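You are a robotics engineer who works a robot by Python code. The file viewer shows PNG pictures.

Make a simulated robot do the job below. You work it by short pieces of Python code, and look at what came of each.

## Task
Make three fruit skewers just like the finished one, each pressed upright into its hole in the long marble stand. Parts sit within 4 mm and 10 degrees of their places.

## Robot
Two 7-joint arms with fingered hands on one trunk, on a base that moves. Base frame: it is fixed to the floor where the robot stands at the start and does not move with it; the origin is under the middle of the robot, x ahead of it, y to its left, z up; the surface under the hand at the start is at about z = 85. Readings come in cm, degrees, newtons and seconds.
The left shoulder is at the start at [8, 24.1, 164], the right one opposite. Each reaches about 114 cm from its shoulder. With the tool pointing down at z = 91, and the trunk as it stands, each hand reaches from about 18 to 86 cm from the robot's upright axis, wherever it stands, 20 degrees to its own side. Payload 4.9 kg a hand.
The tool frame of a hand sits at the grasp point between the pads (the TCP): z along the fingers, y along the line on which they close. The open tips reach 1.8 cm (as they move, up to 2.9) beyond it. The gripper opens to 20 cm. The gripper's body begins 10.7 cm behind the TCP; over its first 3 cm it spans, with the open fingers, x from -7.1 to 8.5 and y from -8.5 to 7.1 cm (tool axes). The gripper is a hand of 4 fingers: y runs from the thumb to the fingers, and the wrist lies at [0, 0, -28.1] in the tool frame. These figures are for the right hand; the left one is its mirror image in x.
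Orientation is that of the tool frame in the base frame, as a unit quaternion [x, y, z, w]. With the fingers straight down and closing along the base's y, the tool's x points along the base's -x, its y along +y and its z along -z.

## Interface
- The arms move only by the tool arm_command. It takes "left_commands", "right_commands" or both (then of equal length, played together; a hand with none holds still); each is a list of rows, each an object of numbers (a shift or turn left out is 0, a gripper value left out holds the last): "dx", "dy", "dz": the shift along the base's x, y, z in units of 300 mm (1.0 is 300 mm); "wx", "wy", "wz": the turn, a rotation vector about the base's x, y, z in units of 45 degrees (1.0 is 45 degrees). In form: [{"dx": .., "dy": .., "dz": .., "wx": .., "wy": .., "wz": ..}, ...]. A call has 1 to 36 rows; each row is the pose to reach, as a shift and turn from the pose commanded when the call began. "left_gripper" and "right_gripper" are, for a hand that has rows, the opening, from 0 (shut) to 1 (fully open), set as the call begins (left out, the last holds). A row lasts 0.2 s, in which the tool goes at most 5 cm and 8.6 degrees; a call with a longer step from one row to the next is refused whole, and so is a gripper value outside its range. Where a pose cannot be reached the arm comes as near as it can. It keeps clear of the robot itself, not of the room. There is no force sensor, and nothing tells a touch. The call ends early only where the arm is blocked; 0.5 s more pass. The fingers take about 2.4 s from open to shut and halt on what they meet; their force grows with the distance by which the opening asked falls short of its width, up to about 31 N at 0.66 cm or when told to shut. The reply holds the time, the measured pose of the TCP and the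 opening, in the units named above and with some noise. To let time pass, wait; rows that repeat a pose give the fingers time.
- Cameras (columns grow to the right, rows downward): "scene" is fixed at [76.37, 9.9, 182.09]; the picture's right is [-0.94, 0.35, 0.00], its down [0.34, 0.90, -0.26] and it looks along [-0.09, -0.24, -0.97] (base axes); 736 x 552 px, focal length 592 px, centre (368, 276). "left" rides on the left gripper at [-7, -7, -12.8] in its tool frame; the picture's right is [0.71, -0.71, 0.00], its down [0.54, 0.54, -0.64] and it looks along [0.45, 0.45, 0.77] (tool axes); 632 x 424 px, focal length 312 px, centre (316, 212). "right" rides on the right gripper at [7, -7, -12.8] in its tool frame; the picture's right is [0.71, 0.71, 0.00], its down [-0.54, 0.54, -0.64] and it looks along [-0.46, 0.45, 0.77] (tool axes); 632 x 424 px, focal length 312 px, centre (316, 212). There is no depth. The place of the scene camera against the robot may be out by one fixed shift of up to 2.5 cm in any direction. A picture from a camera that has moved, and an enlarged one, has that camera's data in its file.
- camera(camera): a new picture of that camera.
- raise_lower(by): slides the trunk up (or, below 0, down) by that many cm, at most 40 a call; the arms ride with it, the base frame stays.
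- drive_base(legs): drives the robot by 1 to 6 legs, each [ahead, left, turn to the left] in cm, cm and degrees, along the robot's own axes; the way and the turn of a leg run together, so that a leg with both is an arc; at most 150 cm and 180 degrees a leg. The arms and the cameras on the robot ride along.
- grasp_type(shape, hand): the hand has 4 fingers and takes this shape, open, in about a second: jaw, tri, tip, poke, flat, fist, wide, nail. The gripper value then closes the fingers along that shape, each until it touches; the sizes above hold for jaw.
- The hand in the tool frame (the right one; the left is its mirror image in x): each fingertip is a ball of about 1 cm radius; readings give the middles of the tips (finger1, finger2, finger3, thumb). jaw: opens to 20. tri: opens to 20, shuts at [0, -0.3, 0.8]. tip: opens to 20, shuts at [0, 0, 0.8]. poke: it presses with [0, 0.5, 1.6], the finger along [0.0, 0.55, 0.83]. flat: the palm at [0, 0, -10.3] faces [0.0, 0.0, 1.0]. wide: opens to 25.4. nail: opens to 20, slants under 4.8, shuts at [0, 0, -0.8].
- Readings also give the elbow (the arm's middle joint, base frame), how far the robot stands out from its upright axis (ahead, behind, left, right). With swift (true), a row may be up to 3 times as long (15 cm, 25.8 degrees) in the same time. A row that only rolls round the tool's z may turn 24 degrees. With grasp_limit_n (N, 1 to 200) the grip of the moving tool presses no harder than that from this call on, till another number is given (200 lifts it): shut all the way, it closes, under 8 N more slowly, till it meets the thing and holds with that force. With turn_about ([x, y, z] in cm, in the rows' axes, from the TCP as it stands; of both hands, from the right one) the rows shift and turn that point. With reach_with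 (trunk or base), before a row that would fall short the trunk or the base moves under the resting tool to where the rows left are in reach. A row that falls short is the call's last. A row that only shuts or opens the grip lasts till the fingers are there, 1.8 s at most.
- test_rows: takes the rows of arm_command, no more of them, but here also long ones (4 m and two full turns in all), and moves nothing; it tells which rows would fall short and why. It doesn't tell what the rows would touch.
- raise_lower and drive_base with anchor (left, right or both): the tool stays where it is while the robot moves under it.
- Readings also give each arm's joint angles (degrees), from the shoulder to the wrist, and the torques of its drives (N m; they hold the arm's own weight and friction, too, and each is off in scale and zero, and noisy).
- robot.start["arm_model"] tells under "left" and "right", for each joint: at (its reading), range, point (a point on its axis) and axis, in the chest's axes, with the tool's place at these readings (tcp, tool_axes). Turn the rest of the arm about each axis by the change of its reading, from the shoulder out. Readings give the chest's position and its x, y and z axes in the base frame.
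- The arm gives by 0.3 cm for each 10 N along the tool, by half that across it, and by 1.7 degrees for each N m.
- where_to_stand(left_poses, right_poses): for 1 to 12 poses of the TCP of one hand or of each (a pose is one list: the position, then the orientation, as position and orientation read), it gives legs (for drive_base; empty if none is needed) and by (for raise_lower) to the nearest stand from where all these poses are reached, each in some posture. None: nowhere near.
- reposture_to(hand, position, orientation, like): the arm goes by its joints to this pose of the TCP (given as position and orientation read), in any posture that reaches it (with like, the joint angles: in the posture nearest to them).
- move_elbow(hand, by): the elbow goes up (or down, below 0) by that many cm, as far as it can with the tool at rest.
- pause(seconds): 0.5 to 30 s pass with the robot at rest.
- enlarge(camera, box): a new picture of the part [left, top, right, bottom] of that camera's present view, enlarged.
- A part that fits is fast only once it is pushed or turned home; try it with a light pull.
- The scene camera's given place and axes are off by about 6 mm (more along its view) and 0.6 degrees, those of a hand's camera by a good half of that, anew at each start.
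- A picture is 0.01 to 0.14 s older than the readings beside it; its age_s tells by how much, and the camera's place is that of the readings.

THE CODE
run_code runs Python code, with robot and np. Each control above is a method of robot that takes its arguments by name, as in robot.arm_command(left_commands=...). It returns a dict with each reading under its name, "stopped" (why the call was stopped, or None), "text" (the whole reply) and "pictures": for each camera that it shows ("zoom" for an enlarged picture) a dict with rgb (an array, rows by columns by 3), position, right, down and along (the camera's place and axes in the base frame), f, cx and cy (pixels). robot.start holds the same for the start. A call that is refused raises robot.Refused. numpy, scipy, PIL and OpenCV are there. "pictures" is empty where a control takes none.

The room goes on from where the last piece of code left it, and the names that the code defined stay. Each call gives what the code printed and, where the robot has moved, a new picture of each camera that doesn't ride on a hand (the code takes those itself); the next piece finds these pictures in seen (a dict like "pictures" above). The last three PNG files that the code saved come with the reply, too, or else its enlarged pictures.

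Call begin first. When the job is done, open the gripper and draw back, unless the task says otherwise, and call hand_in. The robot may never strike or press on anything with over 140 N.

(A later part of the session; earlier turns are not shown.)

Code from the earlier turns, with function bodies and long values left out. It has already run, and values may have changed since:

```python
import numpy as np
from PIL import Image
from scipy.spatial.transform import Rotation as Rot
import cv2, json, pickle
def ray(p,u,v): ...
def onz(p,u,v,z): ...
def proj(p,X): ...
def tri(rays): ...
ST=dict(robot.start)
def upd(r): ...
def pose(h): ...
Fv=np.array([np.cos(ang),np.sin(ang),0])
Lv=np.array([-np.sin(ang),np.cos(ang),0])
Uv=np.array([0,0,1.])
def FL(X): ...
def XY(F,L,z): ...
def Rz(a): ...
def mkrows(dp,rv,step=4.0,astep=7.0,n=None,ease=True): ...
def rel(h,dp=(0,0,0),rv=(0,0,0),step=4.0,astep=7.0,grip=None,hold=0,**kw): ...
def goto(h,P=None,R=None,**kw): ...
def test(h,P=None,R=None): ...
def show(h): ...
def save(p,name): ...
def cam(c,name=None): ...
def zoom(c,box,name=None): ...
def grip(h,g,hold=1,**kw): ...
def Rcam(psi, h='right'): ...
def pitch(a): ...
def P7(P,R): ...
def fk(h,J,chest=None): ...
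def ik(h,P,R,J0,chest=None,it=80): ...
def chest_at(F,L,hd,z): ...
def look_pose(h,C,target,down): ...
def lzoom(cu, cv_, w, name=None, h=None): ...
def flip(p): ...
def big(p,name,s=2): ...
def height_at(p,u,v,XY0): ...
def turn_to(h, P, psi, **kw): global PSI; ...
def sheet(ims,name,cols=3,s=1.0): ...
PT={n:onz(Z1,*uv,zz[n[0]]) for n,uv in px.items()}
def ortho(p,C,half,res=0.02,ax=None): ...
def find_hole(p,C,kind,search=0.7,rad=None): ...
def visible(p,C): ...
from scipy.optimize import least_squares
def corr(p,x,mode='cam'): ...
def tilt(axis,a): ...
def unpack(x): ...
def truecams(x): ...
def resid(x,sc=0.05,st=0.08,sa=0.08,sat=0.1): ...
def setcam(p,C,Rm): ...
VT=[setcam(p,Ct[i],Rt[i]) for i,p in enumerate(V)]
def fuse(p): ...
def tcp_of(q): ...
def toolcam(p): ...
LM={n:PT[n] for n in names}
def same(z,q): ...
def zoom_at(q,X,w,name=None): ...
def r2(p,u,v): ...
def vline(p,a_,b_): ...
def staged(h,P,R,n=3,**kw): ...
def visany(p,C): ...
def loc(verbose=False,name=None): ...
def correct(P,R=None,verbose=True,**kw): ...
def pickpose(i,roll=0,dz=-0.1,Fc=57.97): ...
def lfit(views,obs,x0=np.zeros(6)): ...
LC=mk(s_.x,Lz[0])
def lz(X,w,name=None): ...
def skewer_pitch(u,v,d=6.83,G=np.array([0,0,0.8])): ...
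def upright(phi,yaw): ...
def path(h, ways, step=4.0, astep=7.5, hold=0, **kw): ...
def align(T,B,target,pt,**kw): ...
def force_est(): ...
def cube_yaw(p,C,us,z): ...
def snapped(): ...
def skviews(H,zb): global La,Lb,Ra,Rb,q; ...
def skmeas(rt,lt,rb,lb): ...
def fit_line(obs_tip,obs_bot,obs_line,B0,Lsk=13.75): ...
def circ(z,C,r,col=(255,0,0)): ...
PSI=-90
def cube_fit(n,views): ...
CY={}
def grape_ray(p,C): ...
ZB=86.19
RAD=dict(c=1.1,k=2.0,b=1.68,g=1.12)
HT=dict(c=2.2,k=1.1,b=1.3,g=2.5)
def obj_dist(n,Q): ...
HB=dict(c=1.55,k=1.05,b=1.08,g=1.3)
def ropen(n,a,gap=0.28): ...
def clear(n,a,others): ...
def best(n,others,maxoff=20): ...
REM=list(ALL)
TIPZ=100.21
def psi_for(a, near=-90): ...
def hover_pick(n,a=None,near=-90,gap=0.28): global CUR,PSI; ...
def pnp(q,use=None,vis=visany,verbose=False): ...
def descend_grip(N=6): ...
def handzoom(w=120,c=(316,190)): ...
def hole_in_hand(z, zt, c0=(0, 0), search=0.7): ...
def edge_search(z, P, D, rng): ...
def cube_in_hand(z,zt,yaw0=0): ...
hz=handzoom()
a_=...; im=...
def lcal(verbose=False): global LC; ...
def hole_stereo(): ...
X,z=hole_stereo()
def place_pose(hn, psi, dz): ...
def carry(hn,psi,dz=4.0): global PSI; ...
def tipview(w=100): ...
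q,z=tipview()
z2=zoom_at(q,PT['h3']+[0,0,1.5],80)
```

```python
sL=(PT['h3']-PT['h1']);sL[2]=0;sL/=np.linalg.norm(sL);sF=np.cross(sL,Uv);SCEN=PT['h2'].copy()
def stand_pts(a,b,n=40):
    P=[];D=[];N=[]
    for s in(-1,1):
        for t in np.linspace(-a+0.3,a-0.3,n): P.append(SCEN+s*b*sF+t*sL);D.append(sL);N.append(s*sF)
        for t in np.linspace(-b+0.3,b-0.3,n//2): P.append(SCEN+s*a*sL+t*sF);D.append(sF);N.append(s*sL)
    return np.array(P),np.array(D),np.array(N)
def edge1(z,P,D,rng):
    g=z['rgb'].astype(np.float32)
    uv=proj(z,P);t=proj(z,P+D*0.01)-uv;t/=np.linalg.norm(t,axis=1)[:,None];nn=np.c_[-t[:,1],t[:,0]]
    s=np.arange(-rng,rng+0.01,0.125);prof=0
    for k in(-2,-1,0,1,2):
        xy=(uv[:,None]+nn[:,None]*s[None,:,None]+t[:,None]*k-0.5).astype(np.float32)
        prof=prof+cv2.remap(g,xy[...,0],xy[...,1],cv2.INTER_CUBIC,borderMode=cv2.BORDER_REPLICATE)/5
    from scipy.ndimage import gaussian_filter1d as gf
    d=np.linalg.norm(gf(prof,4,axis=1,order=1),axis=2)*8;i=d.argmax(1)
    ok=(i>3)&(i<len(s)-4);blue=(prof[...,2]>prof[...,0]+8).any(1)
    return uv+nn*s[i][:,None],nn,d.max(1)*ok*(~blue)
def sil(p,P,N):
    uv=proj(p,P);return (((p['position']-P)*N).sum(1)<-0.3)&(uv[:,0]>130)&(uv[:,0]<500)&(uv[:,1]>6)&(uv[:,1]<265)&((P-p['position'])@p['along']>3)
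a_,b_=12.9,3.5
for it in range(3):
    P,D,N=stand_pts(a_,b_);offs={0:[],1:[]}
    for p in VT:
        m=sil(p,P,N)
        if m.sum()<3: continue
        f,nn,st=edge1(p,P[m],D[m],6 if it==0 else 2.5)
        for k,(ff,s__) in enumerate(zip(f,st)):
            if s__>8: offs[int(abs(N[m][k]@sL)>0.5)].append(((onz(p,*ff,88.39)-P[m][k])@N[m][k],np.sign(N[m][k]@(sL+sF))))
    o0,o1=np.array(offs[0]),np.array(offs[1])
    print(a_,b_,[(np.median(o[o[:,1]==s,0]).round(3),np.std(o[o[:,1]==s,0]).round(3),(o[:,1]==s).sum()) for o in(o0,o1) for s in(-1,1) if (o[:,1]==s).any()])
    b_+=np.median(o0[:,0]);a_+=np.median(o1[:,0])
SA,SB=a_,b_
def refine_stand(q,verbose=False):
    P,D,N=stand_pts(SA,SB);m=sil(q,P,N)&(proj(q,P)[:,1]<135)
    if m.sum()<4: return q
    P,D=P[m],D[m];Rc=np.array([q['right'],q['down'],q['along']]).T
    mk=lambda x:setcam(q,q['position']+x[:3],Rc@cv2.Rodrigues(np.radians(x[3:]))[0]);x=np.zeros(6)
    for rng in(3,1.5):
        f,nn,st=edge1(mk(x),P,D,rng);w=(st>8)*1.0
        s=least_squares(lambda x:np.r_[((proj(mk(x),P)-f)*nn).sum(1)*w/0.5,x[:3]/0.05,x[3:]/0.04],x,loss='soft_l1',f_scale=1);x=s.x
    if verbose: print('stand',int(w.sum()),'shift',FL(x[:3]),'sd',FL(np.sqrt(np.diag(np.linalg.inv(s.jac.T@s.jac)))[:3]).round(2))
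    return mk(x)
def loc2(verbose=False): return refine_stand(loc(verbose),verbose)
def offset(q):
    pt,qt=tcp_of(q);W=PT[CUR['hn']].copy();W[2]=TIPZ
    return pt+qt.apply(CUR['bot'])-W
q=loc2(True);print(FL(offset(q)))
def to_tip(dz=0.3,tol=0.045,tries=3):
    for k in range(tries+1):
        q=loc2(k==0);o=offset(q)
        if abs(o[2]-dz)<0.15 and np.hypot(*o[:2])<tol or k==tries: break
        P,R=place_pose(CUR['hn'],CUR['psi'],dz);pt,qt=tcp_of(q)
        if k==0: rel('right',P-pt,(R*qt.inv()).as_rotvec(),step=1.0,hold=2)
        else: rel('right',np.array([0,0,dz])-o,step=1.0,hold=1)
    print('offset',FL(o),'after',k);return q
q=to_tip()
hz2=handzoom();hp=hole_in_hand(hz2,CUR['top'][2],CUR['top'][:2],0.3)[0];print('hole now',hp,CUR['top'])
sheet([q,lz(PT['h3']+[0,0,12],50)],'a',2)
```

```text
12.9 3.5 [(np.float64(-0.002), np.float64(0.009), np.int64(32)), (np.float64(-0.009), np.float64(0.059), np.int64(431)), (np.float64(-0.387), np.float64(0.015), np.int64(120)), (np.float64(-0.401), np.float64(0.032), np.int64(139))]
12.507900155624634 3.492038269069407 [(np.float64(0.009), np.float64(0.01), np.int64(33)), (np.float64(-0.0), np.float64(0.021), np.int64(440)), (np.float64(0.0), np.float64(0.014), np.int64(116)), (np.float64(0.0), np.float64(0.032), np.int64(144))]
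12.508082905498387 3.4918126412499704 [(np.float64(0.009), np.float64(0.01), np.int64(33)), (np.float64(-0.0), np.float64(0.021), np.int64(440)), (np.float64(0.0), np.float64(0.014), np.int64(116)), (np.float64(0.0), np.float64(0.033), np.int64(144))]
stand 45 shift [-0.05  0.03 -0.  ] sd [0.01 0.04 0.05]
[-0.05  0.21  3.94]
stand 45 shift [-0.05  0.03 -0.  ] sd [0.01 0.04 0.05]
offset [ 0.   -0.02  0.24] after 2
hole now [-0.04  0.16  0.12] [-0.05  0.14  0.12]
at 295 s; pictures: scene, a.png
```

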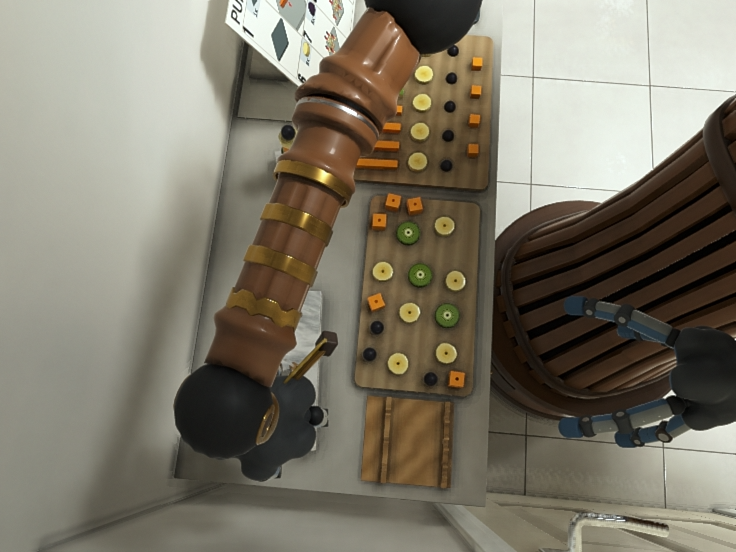

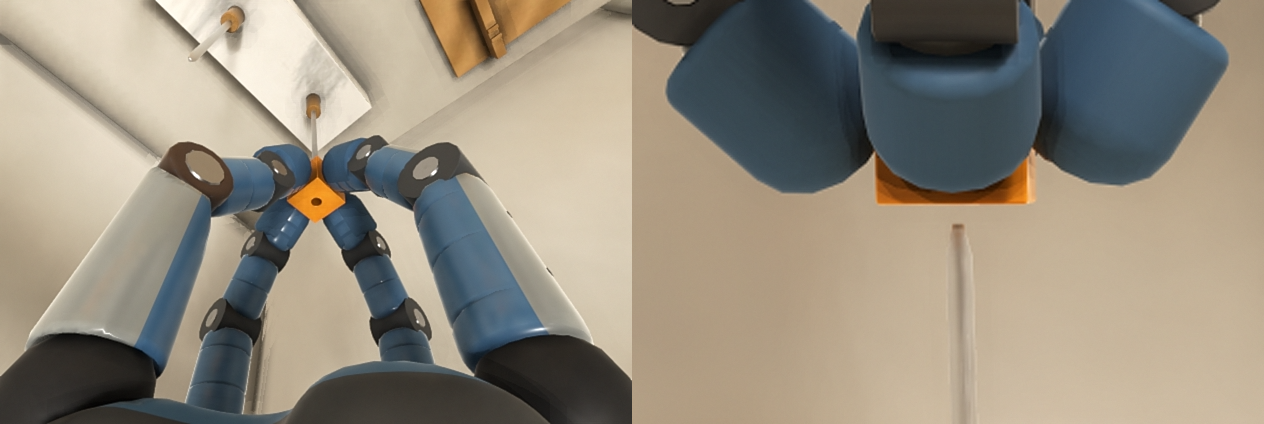

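```python
def chk(tag=''):
    q=loc2();o=offset(q);z=handzoom()
    print(tag,'off',FL(o),'tq',ST['right_joint torques'][1:5],'tipz',[t[2] for t in ST['right_fingertips']]);return q,o,z
ims=[]
print(ST['right_joint torques'][1:5])
for d in [0.9,1.0,1.0,2.5]:
    rel('right',[0,0,-d],step=0.2 if d<2 else 0.5,hold=1);q,o,z=chk();ims.append(z)
sheet(ims,'a',2,0.8)
```

```text
[33.87, 16.54, 8.28, -0.01]
 off [-0.04 -0.03 -0.59] tq [33.72, 17.31, 7.01, -0.05] tipz [0.87, 0.72, 0.77, 0.78]
 off [-0.07 -0.05 -1.64] tq [33.91, 16.07, 9.19, 0.16] tipz [0.87, 0.72, 0.77, 0.79]
 off [-0.07  0.04 -2.49] tq [33.32, 16.39, 8.99, 0.11] tipz [0.87, 0.72, 0.77, 0.79]
 off [-0.05 -0.07 -5.07] tq [33.49, 14.54, 7.7, 0.23] tipz [0.87, 0.72, 0.77, 0.79]
at 300 s; pictures: scene, a.png
```

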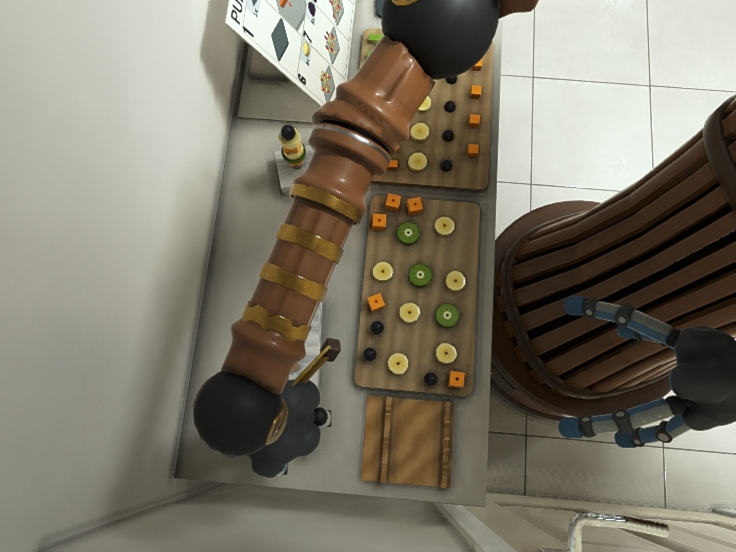

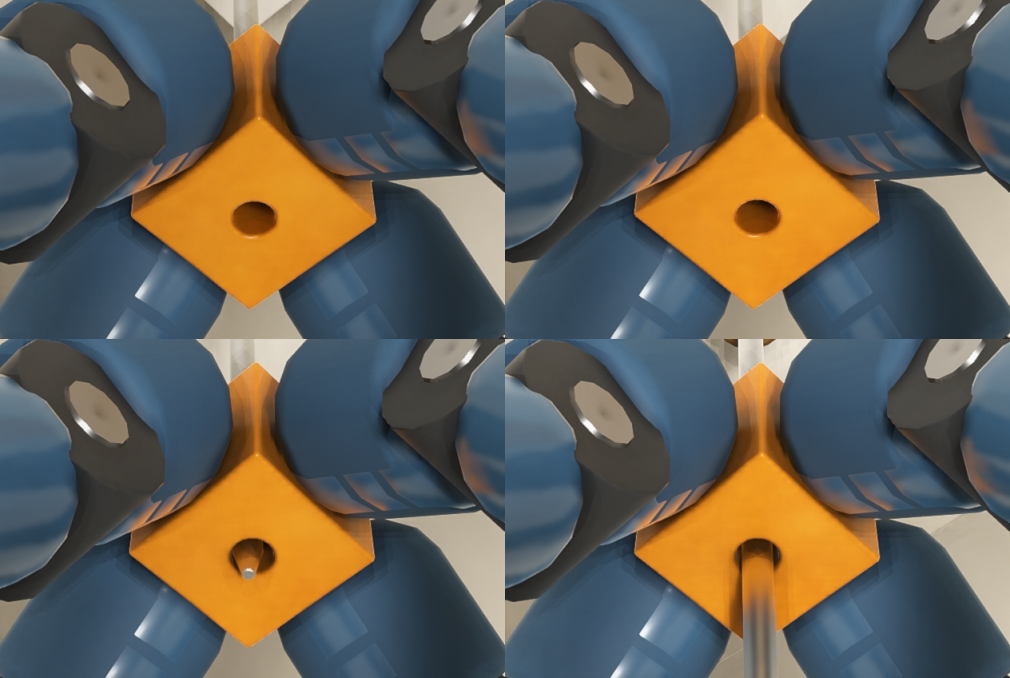

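```python
ims=[]
rel('right',np.r_[-o[:2]*0.7,-8.7-o[2]],step=0.6,hold=1);q,o,z=chk();ims.append(lz(PT['h3']+[0,0,3.5],60))
for d in [o[2]+9.3,0.2,0.15]:
    rel('right',[0,0,-d],step=0.2,hold=2);q,o,z=chk();ims.append(lz(PT['h3']+[0,0,3.5],60))
ims.append(z)
sheet(ims,'a',3,0.7)
```

```text
off [ 0.03  0.08 -8.61] tq [34.43, 14.05, 8.12, 0.11] tipz [0.7, 0.72, 0.77, 0.79]
 off [ 0.14  0.01 -9.4 ] tq [34.49, 13.13, 7.69, -0.02] tipz [0.7, 0.72, 0.77, 0.79]
 off [ 0.15  0.03 -9.45] tq [31.23, 11.77, 6.25, 0.01] tipz [0.7, 0.72, 0.77, 0.79]
 off [ 0.16  0.09 -9.49] tq [30.38, 9.86, 6.62, 0.0] tipz [0.7, 0.72, 0.73, 0.79]
at 304 s; pictures: scene, a.png
```

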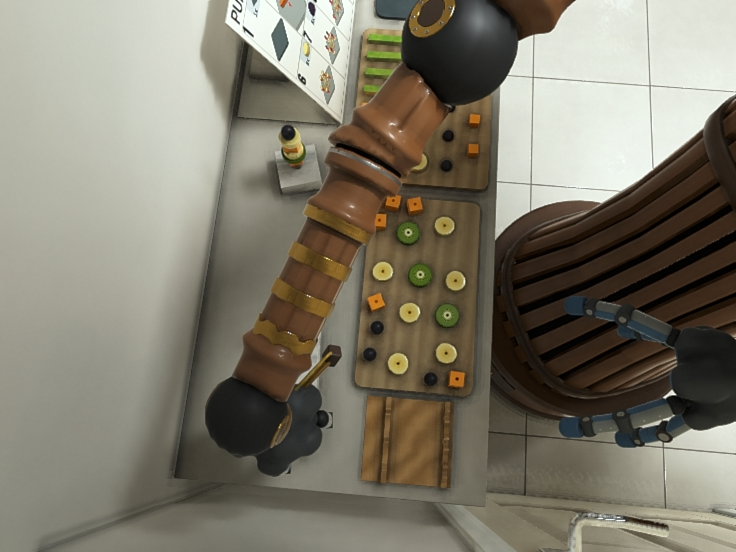

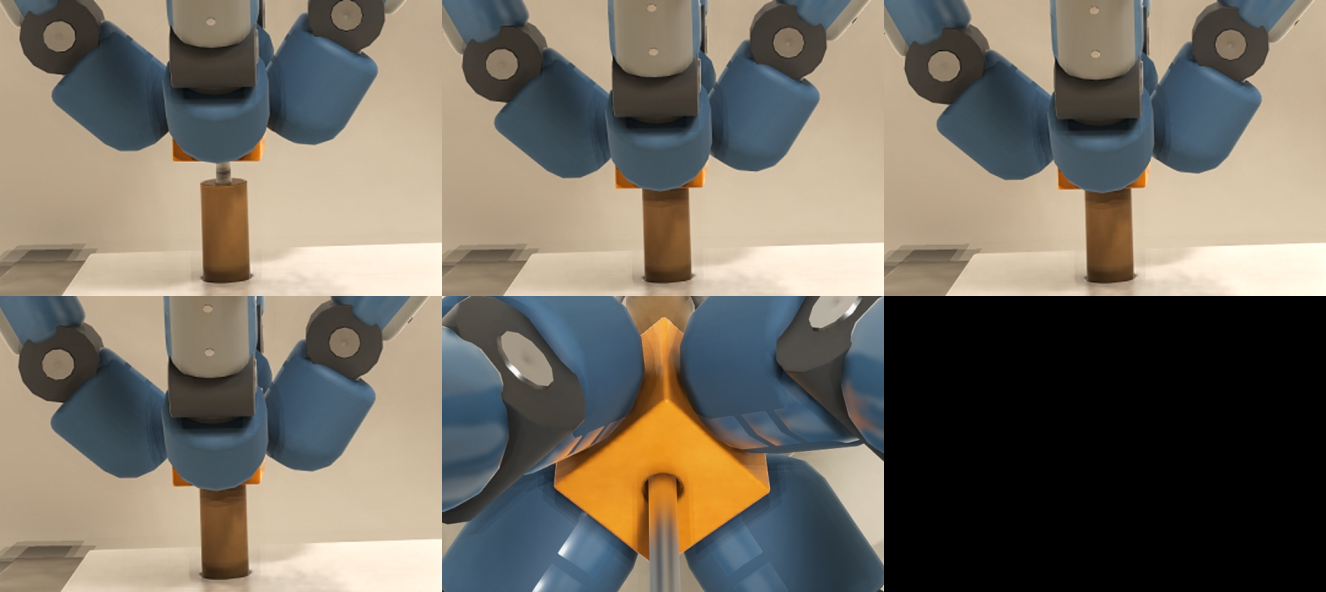

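```python
ims=[]
for d in [0.35,0.15,0.15]:
    rel('right',[0,0,d],step=0.2,hold=2);q,o,z=chk();ims.append(lz(PT['h3']+[0,0,3.0],45))
sheet(ims,'a',3,0.7)
```

```text
off [ 0.13  0.04 -9.36] tq [32.53, 12.4, 7.88, 0.19] tipz [0.81, 0.72, 0.81, 0.96]
 off [ 0.08  0.04 -9.23] tq [34.33, 13.36, 8.79, 0.13] tipz [0.81, 0.72, 0.81, 0.96]
 off [ 0.08  0.06 -9.14] tq [34.67, 12.8, 8.1, 0.38] tipz [0.81, 0.72, 0.81, 0.96]
at 307 s; pictures: scene, a.png
```

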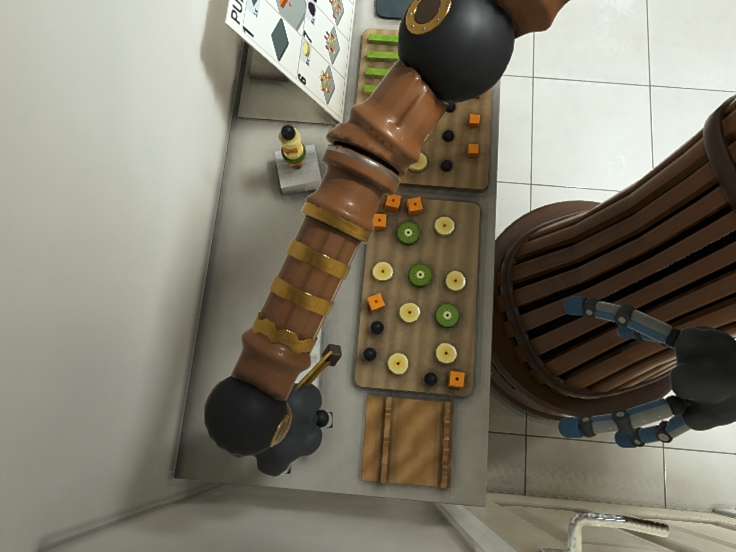

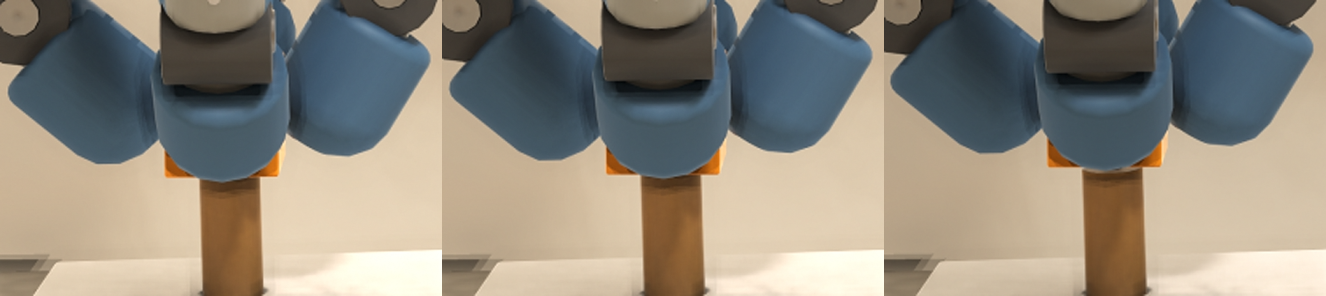

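```python
def release(w):
    grip('right',w/20,hold=4,grasp_limit_n=6)
    p,_=pose('right');rel('right',[0,0,1.0],step=0.5);rel('right',[0,0,104.0-p[2]],step=2.0)
rel('right',[0,0,-0.22]-0.06*Fv-0.04*Lv,step=0.2,hold=1)
release(3.2)
ims=[lz(PT['h3']+[0,0,6],110),cam('right')]
rel('right',-8*Fv)
hover_pick('cC',a=15)
ims+=descend_grip()
sheet(ims,'a',2)
```

```text
cC a 15 psi -120 w 2.93 clear 0.46 3.01 [[2.41, -0.01, 0.8], [0.06, 2.44, 0.72], [-2.42, -0.06, 0.77], [0.05, -2.37, 0.79]] [ 54.03 -32.03 126.52]
pnp ['cA', 'cB', 'cC', 'k3', 'b1', 'b3'] [-0.06  0.03 -0.  ] 1.8
at [ 0.09  0.02 -0.1 ] [[2.41, -0.01, 0.8], [0.06, 2.44, 0.72], [-2.42, -0.06, 0.77], [0.05, -2.37, 0.79]]
shut 2.1 [[1.93, 0.05, 0.85], [-0.05, 1.79, 0.68], [-1.98, 0.07, 0.79], [-0.03, -1.92, 0.68]]
pnp ['cA', 'cB', 'k3', 'b1', 'b3', 'b5'] [-0.05  0.03  0.01] 1.1
at 320 s; pictures: scene, a.png
```

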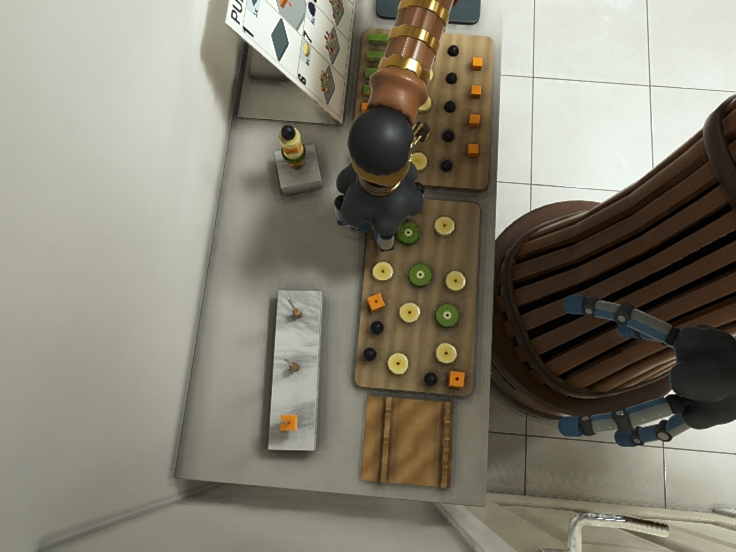

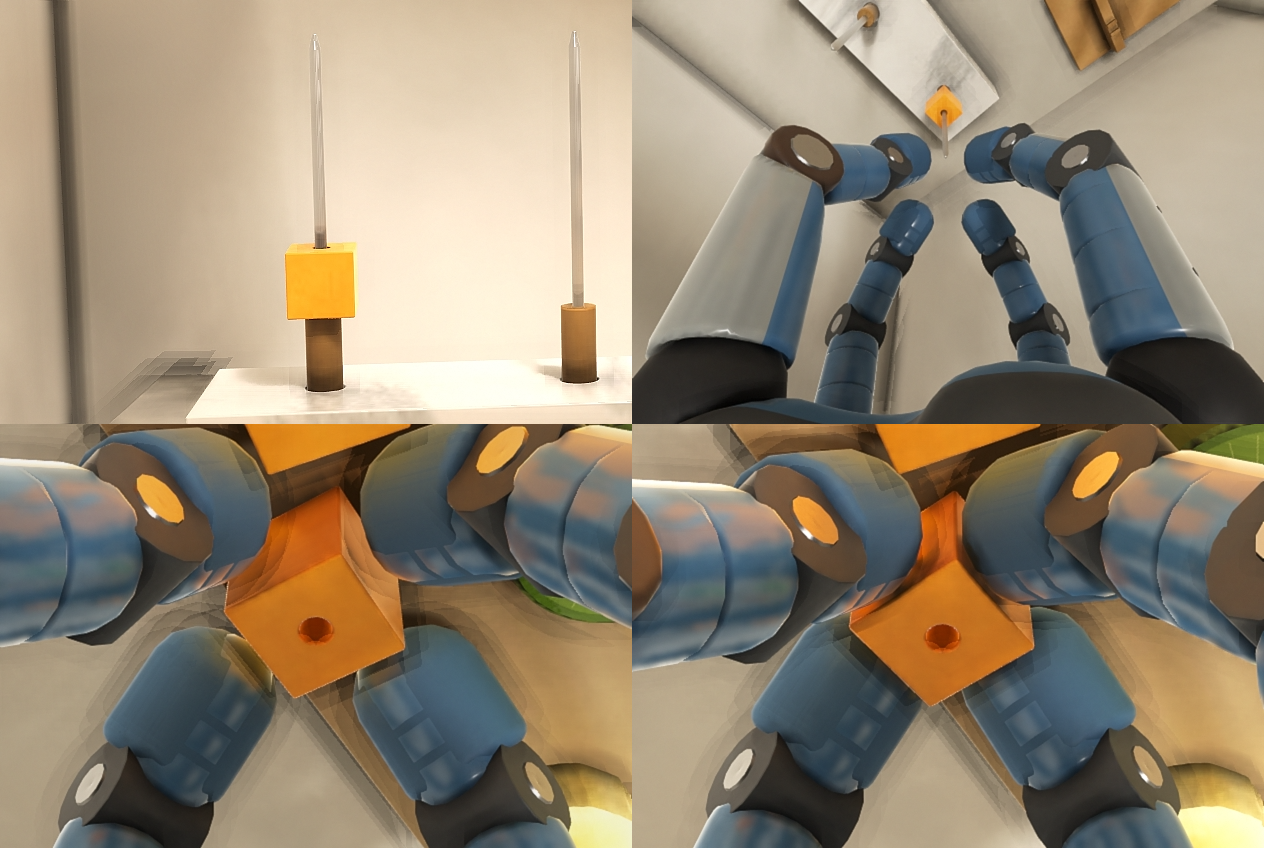

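```python
def cube_in_hand(z,zt,yaw0=0,c0=None,hs=1.09):
    c,s_,rms,rad=hole_in_hand(z,zt) if c0 is None else hole_in_hand(z,zt,c0,0.4);huv=proj(z,c)
    t=np.linspace(-0.95,0.95,14);o=0*t;e5=np.linspace(0.8,1.03,5);z5=np.zeros(5)
    P=np.concatenate([np.c_[t,o+s,o] for s in(-hs,hs)]+[np.c_[o+s,t,o] for s in(-hs,hs)]+[np.c_[o+hs-0.01,o-hs+0.01,1.1+t]]+[np.c_[e5,z5-hs,z5+2.19],np.c_[z5+hs,-e5,z5+2.19]])
    D=np.array([[1,0,0]]*28+[[0,1,0]]*28+[[0,0,1]]*14+[[1,0,0]]*5+[[0,1,0]]*5,float)
    W=np.r_[[0.4]*14,[1]*14,[1]*14,[0.4]*14,[0.5]*14,[1]*10]
    tf=lambda x,P:(Rot.from_rotvec(np.radians([x[3],x[4],0]))*Rz(x[5])).apply(P)+x[:3]
    cand=[]
    for y in np.arange(-30,30.1,1.0):
        x=np.r_[c,0,0,y];cand.append((edge_search(z,tf(x,P[14:42]),tf(x,D[14:42])-x[:3],3)[2].mean(),y))
    x=np.r_[c,0,0,max(cand)[1]]
    for rng in(10,6,4,3):
        f,nn,st=edge_search(z,tf(x,P),tf(x,D)-x[:3],rng);w=np.clip(st/4,0,1)*W
        s=least_squares(lambda x:np.r_[((proj(z,tf(x,P))-f)*nn).sum(1)*w,(proj(z,x[:3])-huv)*1.5,x[3:5]/4,(x[2]-zt)/0.03],x,loss='cauchy',f_scale=1.5);x=s.x
    im=z['rgb'].copy()
    for u in proj(z,tf(x,P)): cv2.circle(im,tuple(np.round((u-0.5)*16).astype(int)),16,(255,255,255),-1,cv2.LINE_AA,4)
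    huv=proj(z,x[:3]);cv2.circle(im,tuple(np.round((huv-0.5)*16).astype(int)),32,(0,255,0),-1,cv2.LINE_AA,4)
    R=Rot.from_rotvec(np.radians([x[3],x[4],0]))*Rz(x[5])
    CUR.update(top=x[:3],Rin=R,bot=tf(x,np.array([0,0,2.2])),huv=huv,yawin=x[5])
    print('top',x[:3],'rot',x[3:],'bot',CUR['bot'],'med res',np.median(np.abs(s.fun[:80])).round(2))
    return im
def lift_cube():
    global hz
    n=CUR['n'];rel('right',[0,0,3.2],step=0.8,hold=1);print(ST['right_width'],ST['right_fingertips']);REM.remove(n)
    zt=tcp_of(CUR['grip'])[0][2]-PT[n][2]-0.04
    hz=handzoom();im=cube_in_hand(hz,zt);X,z=hole_stereo()
    return im,X,z
im,X,z=lift_cube()
carry('h2',3.6+CUR['yawin']-135)
q=to_tip()
hz2=handzoom();im2=cube_in_hand(hz2,CUR['top'][2]);print('offset',FL(offset(q)))
sheet([im,z,im2,lz(PT['h2']+[0,0,12],50)],'a',2)
```

```text
2.1 [[1.93, 0.05, 0.85], [-0.05, 1.79, 0.68], [-1.98, 0.07, 0.79], [-0.03, -1.92, 0.68]]
top [-0.01  0.04 -0.  ] rot [ 0.16 -0.19  8.84] bot [-0.02  0.03  2.2 ] med res 0.46
left fit 14 [-0.   -0.03  0.    0.   -0.    0.01]
pnp ['cA', 'cB', 'cF', 'k1', 'k3', 'b1', 'b3'] [-0.04 -0.04  0.06] 2.2
stereo top [ 0.01  0.02 -0.04] 0.001 1.11 0.01 0.293
stand 23 shift [-0.1  -0.03 -0.02] sd [0.01 0.07 0.05]
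offset [0.02 0.03 0.27] after 3
top [-0.01  0.05  0.01] rot [ 0.58 -1.26  8.53] bot [-0.06  0.02  2.21] med res 0.41
offset [0.06 0.04 0.26]
at 328 s; pictures: scene, a.png
```

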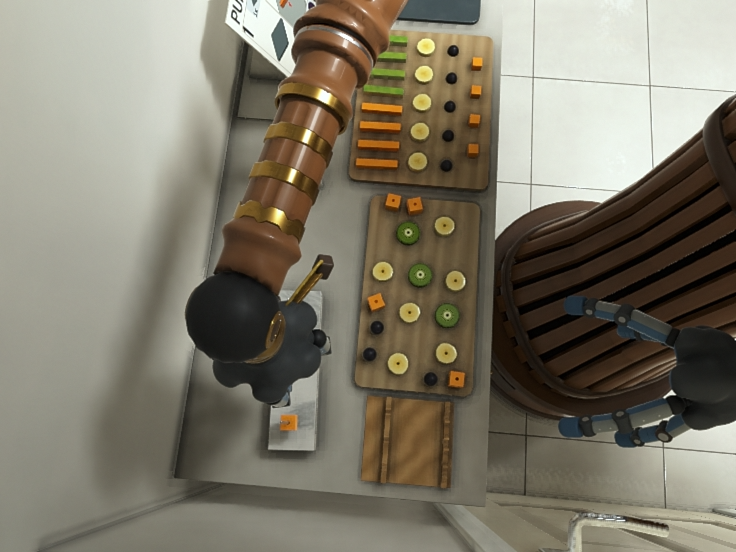

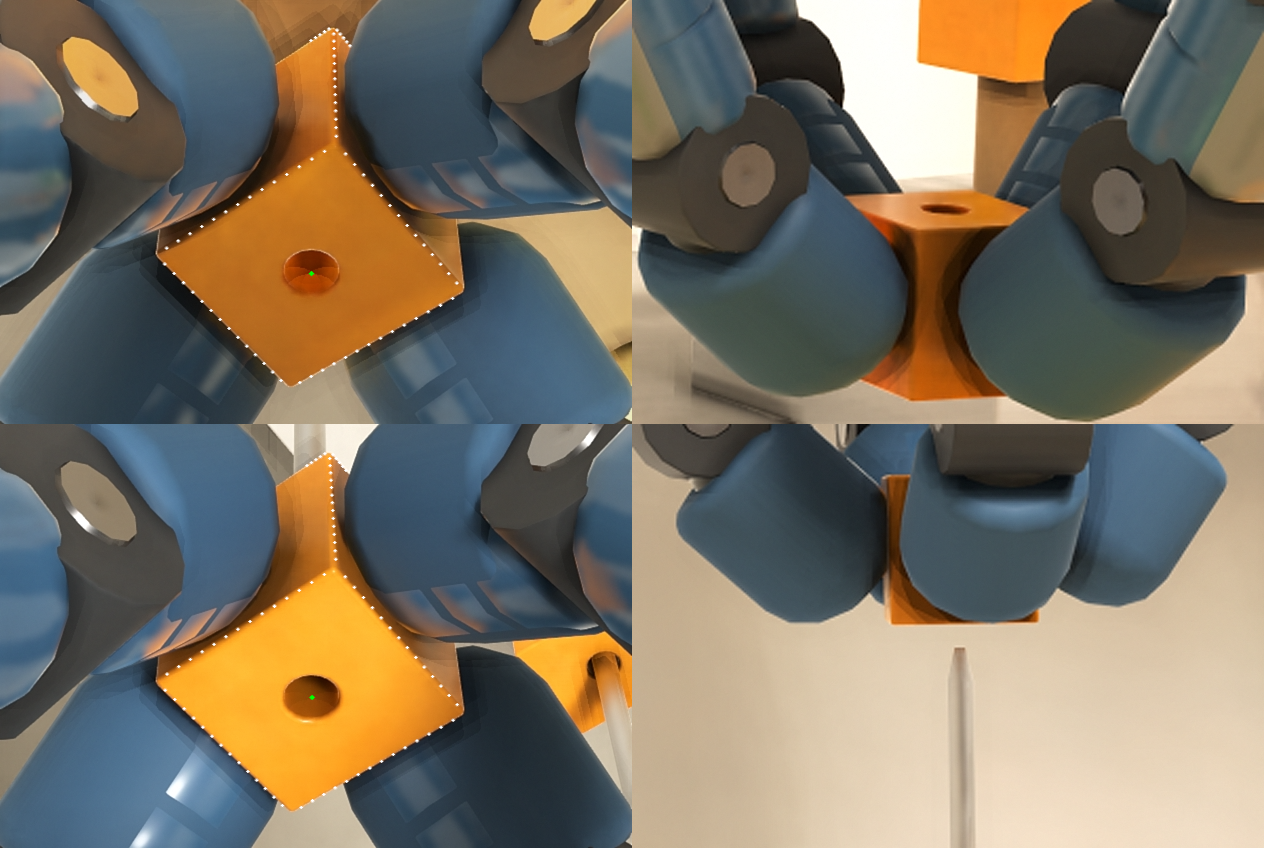

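```python
SEAT=dict(h1=90.91,h2=90.91,h3=93.11)
def thread(extra=0.12):
    n=CUR['n'];hn=CUR['hn'];ims=[]
    z0=handzoom();h0=hole_in_hand(z0,CUR['top'][2],CUR['top'][:2],0.3)[0];tq0=ST['right_joint torques'][1]
    q=loc2();o=offset(q)
    rel('right',np.r_[-o[:2]*0.5,-0.55-o[2]],step=0.2,hold=1);q,o,z=chk('in');ims.append(z)
    h1=hole_in_hand(z,CUR['top'][2],CUR['top'][:2],0.6)[0];print('hole shift',h1-h0)
    if np.linalg.norm(h1-h0)>0.13 or tq0-ST['right_joint torques'][1]>3:
        print('NOT THREADED?');return ims,False
    goal=SEAT[hn]-TIPZ
    d=max(goal+0.6,-HT[n[0]]-0.8)
    rel('right',np.r_[-o[:2]*0.5,d-o[2]],step=0.3,hold=1);q,o,z=chk('through');ims.append(z)
    if tq0-ST['right_joint torques'][1]>3.5: print('RESISTS');return ims,False
    while o[2]-goal>0.8:
        d=max(goal+0.5,o[2]-3.2)
        rel('right',np.r_[-o[:2]*0.6,d-o[2]],step=0.6,hold=1);q,o,z=chk('down')
        if tq0-ST['right_joint torques'][1]>4: print('RESISTS');ims.append(z);return ims,False
    rel('right',np.r_[-o[:2]*0.5,goal-extra-o[2]],step=0.2,hold=2);q,o,z=chk('seat');ims.append(z)
    SEAT[hn]+=HT[n[0]]+(0.02 if n[0]=='b' else 0)
    return ims,True
def finish(ims):
    n=CUR['n'];release(2*RAD[n[0]]+1.0+(0.3 if n[0]=='c' else 0))
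    ims.append(lz(PT['h2']+[0,0,7],150));rel('right',-8*Fv)
ims,ok=thread()
if ok:
    finish(ims)
    hover_pick('cE',a=44)
    ims+=descend_grip()
sheet(ims,'a',3,0.7)
```

```text
in off [-0.06 -0.01 -0.41] tq [29.89, 19.12, 8.75, 0.07] tipz [0.81, 0.68, 0.79, 0.68]
hole shift [-0.01  0.    0.  ]
through off [-0.02 -0.04 -3.03] tq [30.4, 17.38, 7.64, -0.08] tipz [0.81, 0.68, 0.79, 0.68]
down off [-0.06 -0.03 -6.26] tq [31.09, 17.88, 8.77, 0.01] tipz [0.81, 0.68, 0.79, 0.68]
down off [ 0.09  0.01 -8.71] tq [30.43, 16.12, 9.31, 0.04] tipz [0.81, 0.75, 0.79, 0.68]
seat off [ 0.03 -0.05 -9.38] tq [28.38, 15.43, 8.58, -0.01] tipz [0.75, 0.85, 0.79, 0.68]
cE a 44 psi -91 w 3.0 clear 0.47 2.97 [[2.47, -0.05, 0.75], [0.05, 2.31, 0.8], [-2.39, -0.03, 0.75], [0.0, -2.49, 0.78]] [ 60.59 -18.74 128.55]
pnp ['cE', 'k2', 'k3', 'b2', 'b3', 'b4'] [-0.03  0.03 -0.07] 0.7
at [-0.02  0.06  0.01] [[2.47, -0.05, 0.75], [0.05, 2.31, 0.8], [-2.39, -0.03, 0.75], [0.0, -2.49, 0.78]]
shut 2.0 [[1.87, -0.14, 0.65], [0.13, 1.86, 0.8], [-1.91, -0.05, 0.8], [-0.02, -1.95, 0.79]]
pnp ['k2', 'k3', 'b2', 'b3'] [-0.03  0.04 -0.07] 0.6
at 347 s; pictures: scene, a.png
```

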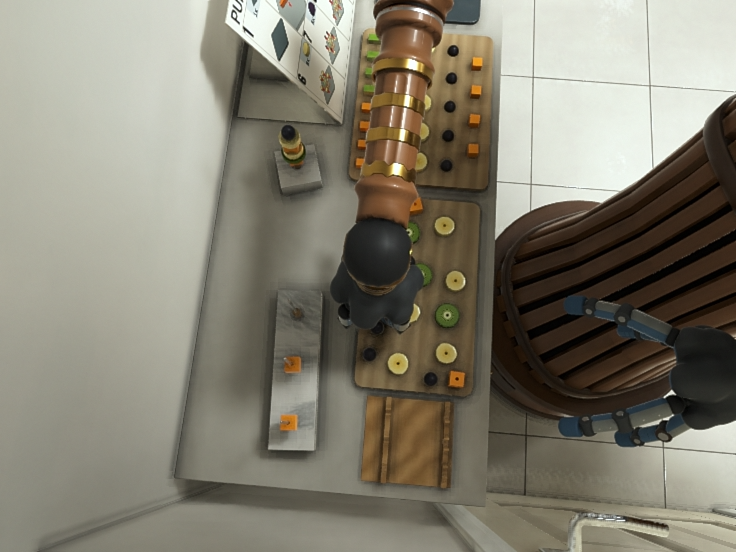

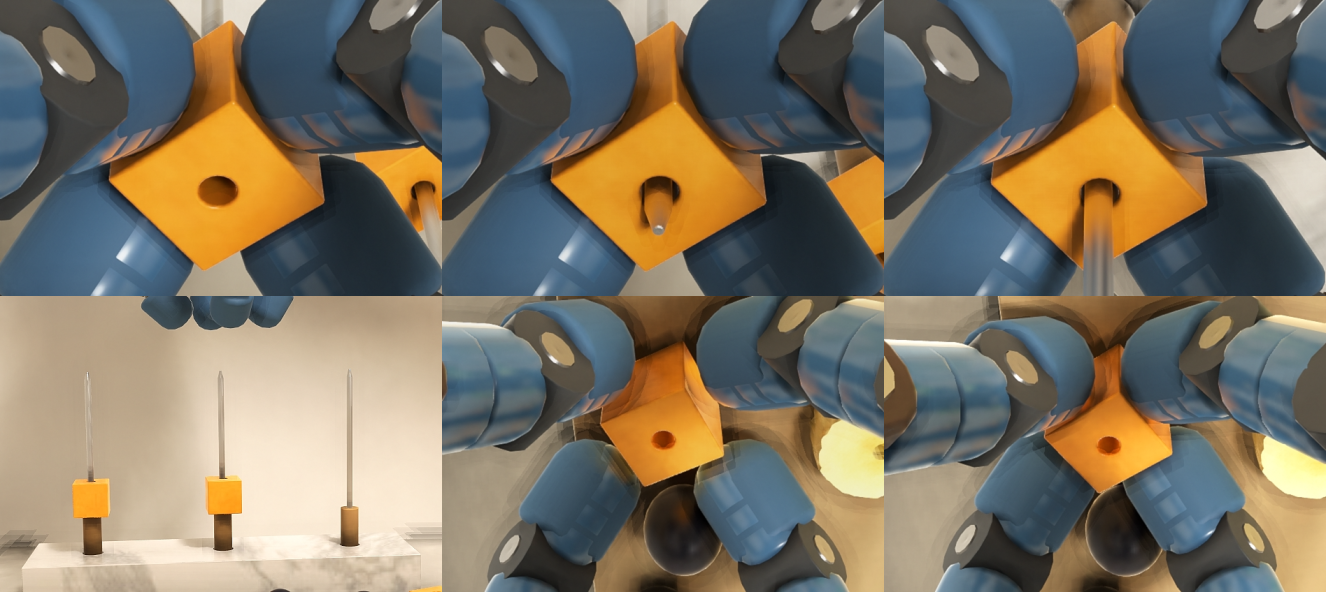

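```python
def place_cube(hn,yaw):
    im,X,z=lift_cube()
    if np.linalg.norm(X-CUR['top'])>0.15: print('STEREO DISAGREES (may be hidden)')
    carry(hn,yaw+CUR['yawin']-135)
    im2=cube_in_hand(handzoom(),CUR['top'][2])
    q=to_tip()
    ims=[im2,lz(PT[hn]+[0,0,12],50)]
    if np.hypot(*offset(q)[:2])>0.09: return ims,False
    i2,ok=thread();ims+=i2[1:]
    if ok: finish(ims)
    return ims,ok
ims,ok=place_cube('h1',3.6)
if ok:
    hover_pick('k2',a=45)
    ims.append(loc(True))
sheet(ims,'a',3,0.7)
```

```text
2.02 [[1.94, 0.02, 0.68], [-0.05, 1.9, 0.74], [-1.91, -0.05, 0.8], [-0.02, -1.95, 0.79]]
top [-0.02  0.06  0.08] rot [-1.55  0.42  9.77] bot [-0.01  0.12  2.28] med res 0.35
left fit 13 [-0.01  0.04 -0.    0.   -0.   -0.02]
pnp ['k2', 'k3', 'b2', 'b3'] [-0.05 -0.05 -0.  ] 0.8
stereo top [0.   0.03 0.01] 0.007 1.13 0.013 0.274
top [-0.02  0.1   0.1 ] rot [-0.83 -0.38  9.69] bot [-0.03  0.13  2.3 ] med res 0.41
pnp ['b6'] [-0.03  0.05  0.03] 0.3
stand 12 shift [-0.03 -0.   -0.01] sd [0.01 0.06 0.05]
offset [ 0.   -0.02  0.3 ] after 2
in off [ 0.02  0.01 -0.56] tq [27.33, 19.15, 8.69, 0.0] tipz [0.78, 0.79, 0.8, 0.79]
hole shift [-0.  0.  0.]
through off [-0.04 -0.07 -2.99] tq [27.51, 17.89, 8.13, -0.1] tipz [0.78, 0.79, 0.8, 0.79]
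down off [ 0.    0.01 -6.11] tq [28.0, 17.73, 9.42, -0.04] tipz [0.78, 0.79, 0.8, 0.79]
down off [ 0.03  0.05 -8.74] tq [27.56, 17.46, 10.27, 0.01] tipz [0.78, 0.79, 0.8, 0.79]
seat off [-0.07 -0.   -9.41] tq [24.09, 14.8, 8.48, 0.49] tipz [0.78, 0.79, 0.8, 0.79]
k2 a 45 psi -90 w 4.4 clear 1.07 4.5 [[3.12, 0.0, 0.78], [-0.06, 3.2, 0.78], [-3.2, 0.06, 0.76], [0.02, -3.19, 0.75]] [ 57.73 -25.04 126.81]
pnp ['k1', 'k2', 'b6'] [-0.05  0.01  0.05] 0.6
at 369 s; pictures: scene, a.png
```

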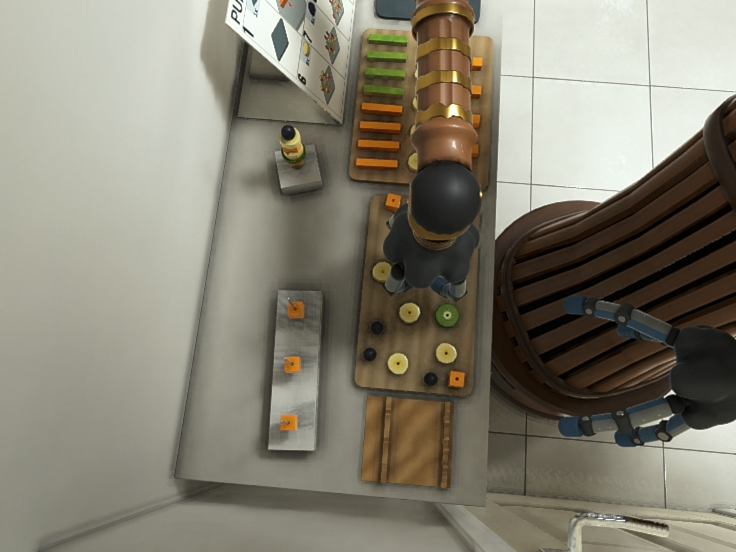

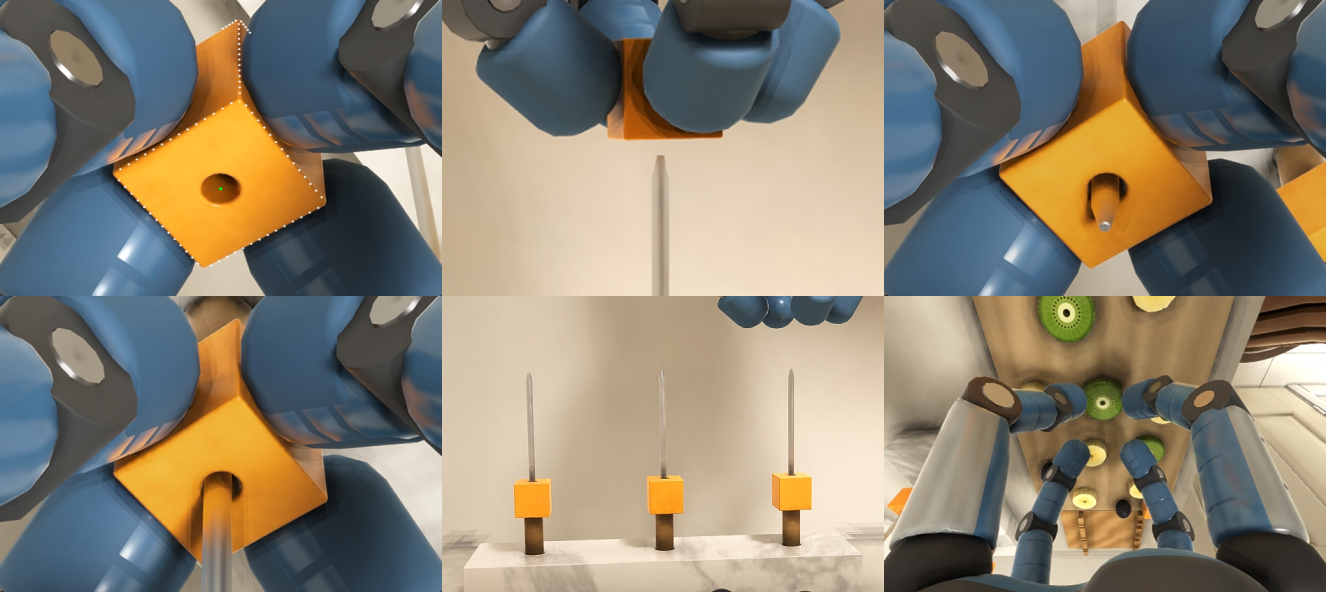

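```python
HB.update(k=0.95,b=0.98);CUR['P'][2]=ZB+HB['k']+0.8
ims=descend_grip(5)
ims.append(lz(CUR['P'],110))
rel('right',[0,0,1.2],step=0.4,hold=1);print(ST['right_width'],ST['right_fingertips'])
q=loc(True);ims.append(zoom_at(q,CUR['P']+[0,0,1.2],200));ims.append(lz(CUR['P'],110))
upd(robot.pause(seconds=3));ims.append(lz(CUR['P'],110))
sheet(ims,'a',3,0.8)
```

```text
pnp ['k1', 'k2', 'b3', 'b4', 'b5', 'b6'] [-0.03  0.   -0.1 ] 0.9
at [-0.07  0.14  0.19] [[3.12, 0.0, 0.78], [0.06, 3.15, 0.81], [-3.02, -0.05, 0.82], [0.02, -3.19, 0.75]]
shut 3.88 [[2.6, -0.04, 0.75], [0.04, 2.77, 0.73], [-2.72, 0.01, 0.69], [-0.09, -2.81, 0.69]]
pnp ['k1', 'b3', 'b4', 'b5', 'b6'] [-0.04 -0.03 -0.08] 2.7
3.86 [[2.57, 0.0, 0.81], [-0.07, 2.83, 0.81], [-2.72, 0.01, 0.69], [-0.09, -2.81, 0.69]]
pnp ['k1', 'b4', 'b6'] [-0.01 -0.07 -0.03] 0.3
at 377 s; pictures: scene, a.png
```

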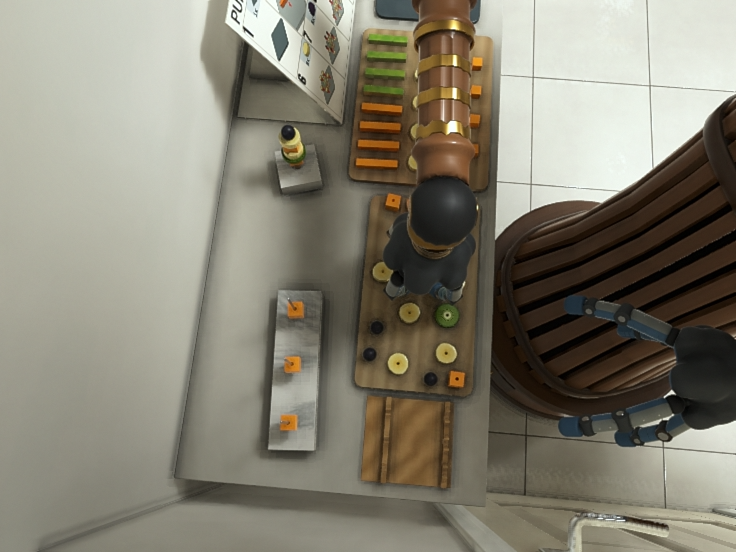

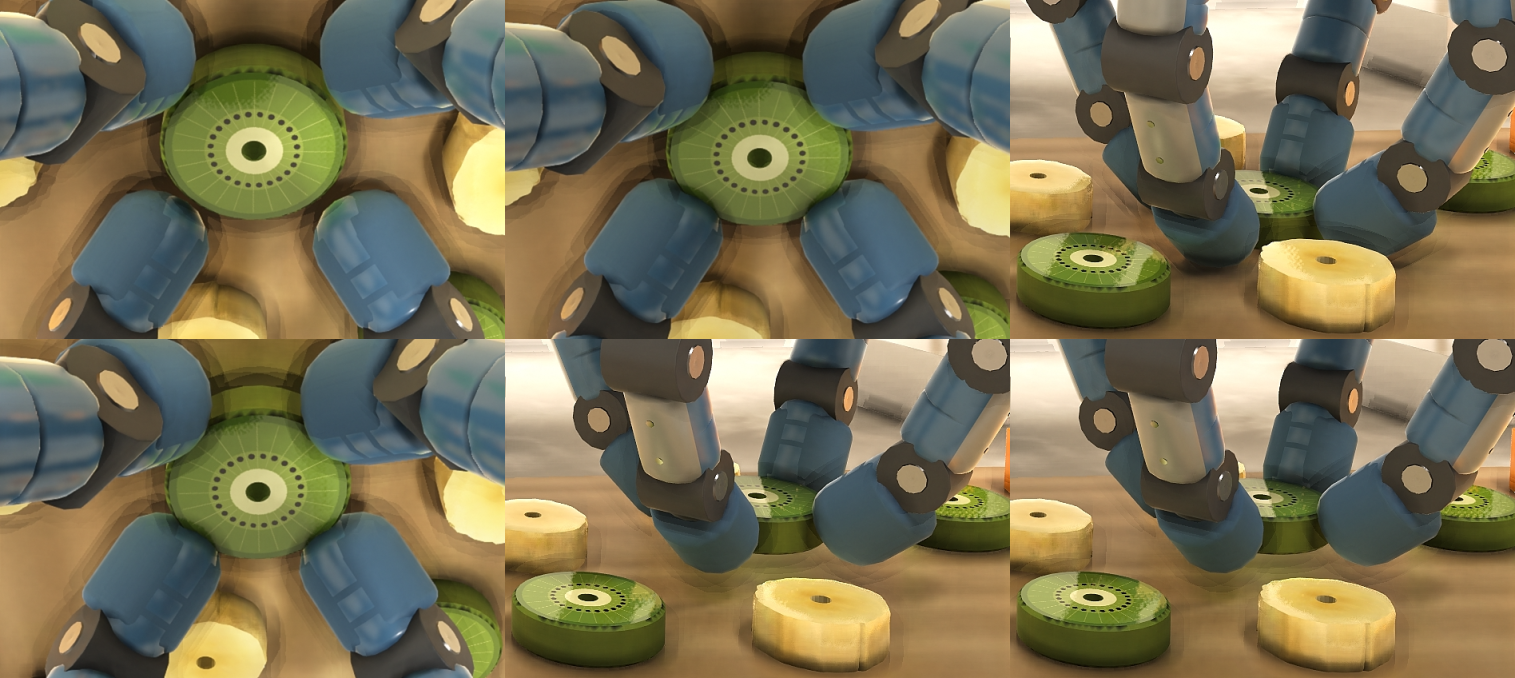

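```python
n=CUR['n'];REM.remove(n)
def slice_in_hand(zt=None):
    global hz
    if zt is None: zt=CUR['top'][2]
    hz=handzoom(150);c,s_,rms,rad=hole_in_hand(hz,zt)
    CUR.update(top=c,Rin=Rot.identity(),bot=c+[0,0,HT[CUR['n'][0]]],huv=proj(hz,c));print('top',c,round(s_,2),round(rms,3),round(rad,3))
zt=tcp_of(CUR['grip'])[0][2]-PT[n][2];slice_in_hand(zt);X,z=hole_stereo();h_a=hz
upd(robot.pause(seconds=5));slice_in_hand(zt);X,z2=hole_stereo()
sheet([h_a,hz,z,z2],'a',2,0.8)
```

```text
top [-0.04  0.03  0.77] 1.24 0.001 0.271
left fit 9 [ 0.02 -0.    0.   -0.01  0.02  0.  ]
pnp ['k1', 'b4', 'b6'] [-0.02 -0.07 -0.04] 0.5
stereo top [-0.05  0.05  0.8 ] 0.003 1.6 0.004 0.267
top [-0.03  0.1   0.77] 1.3 0.001 0.271
left fit 9 [ 0.01  0.    0.   -0.01  0.01 -0.  ]
pnp ['k1', 'b4', 'b6'] [-0.02 -0.06 -0.03] 0.5
stereo top [-0.02  0.1   0.77] 0.002 1.69 0.008 0.281
at 382 s; pictures: scene, a.png
```

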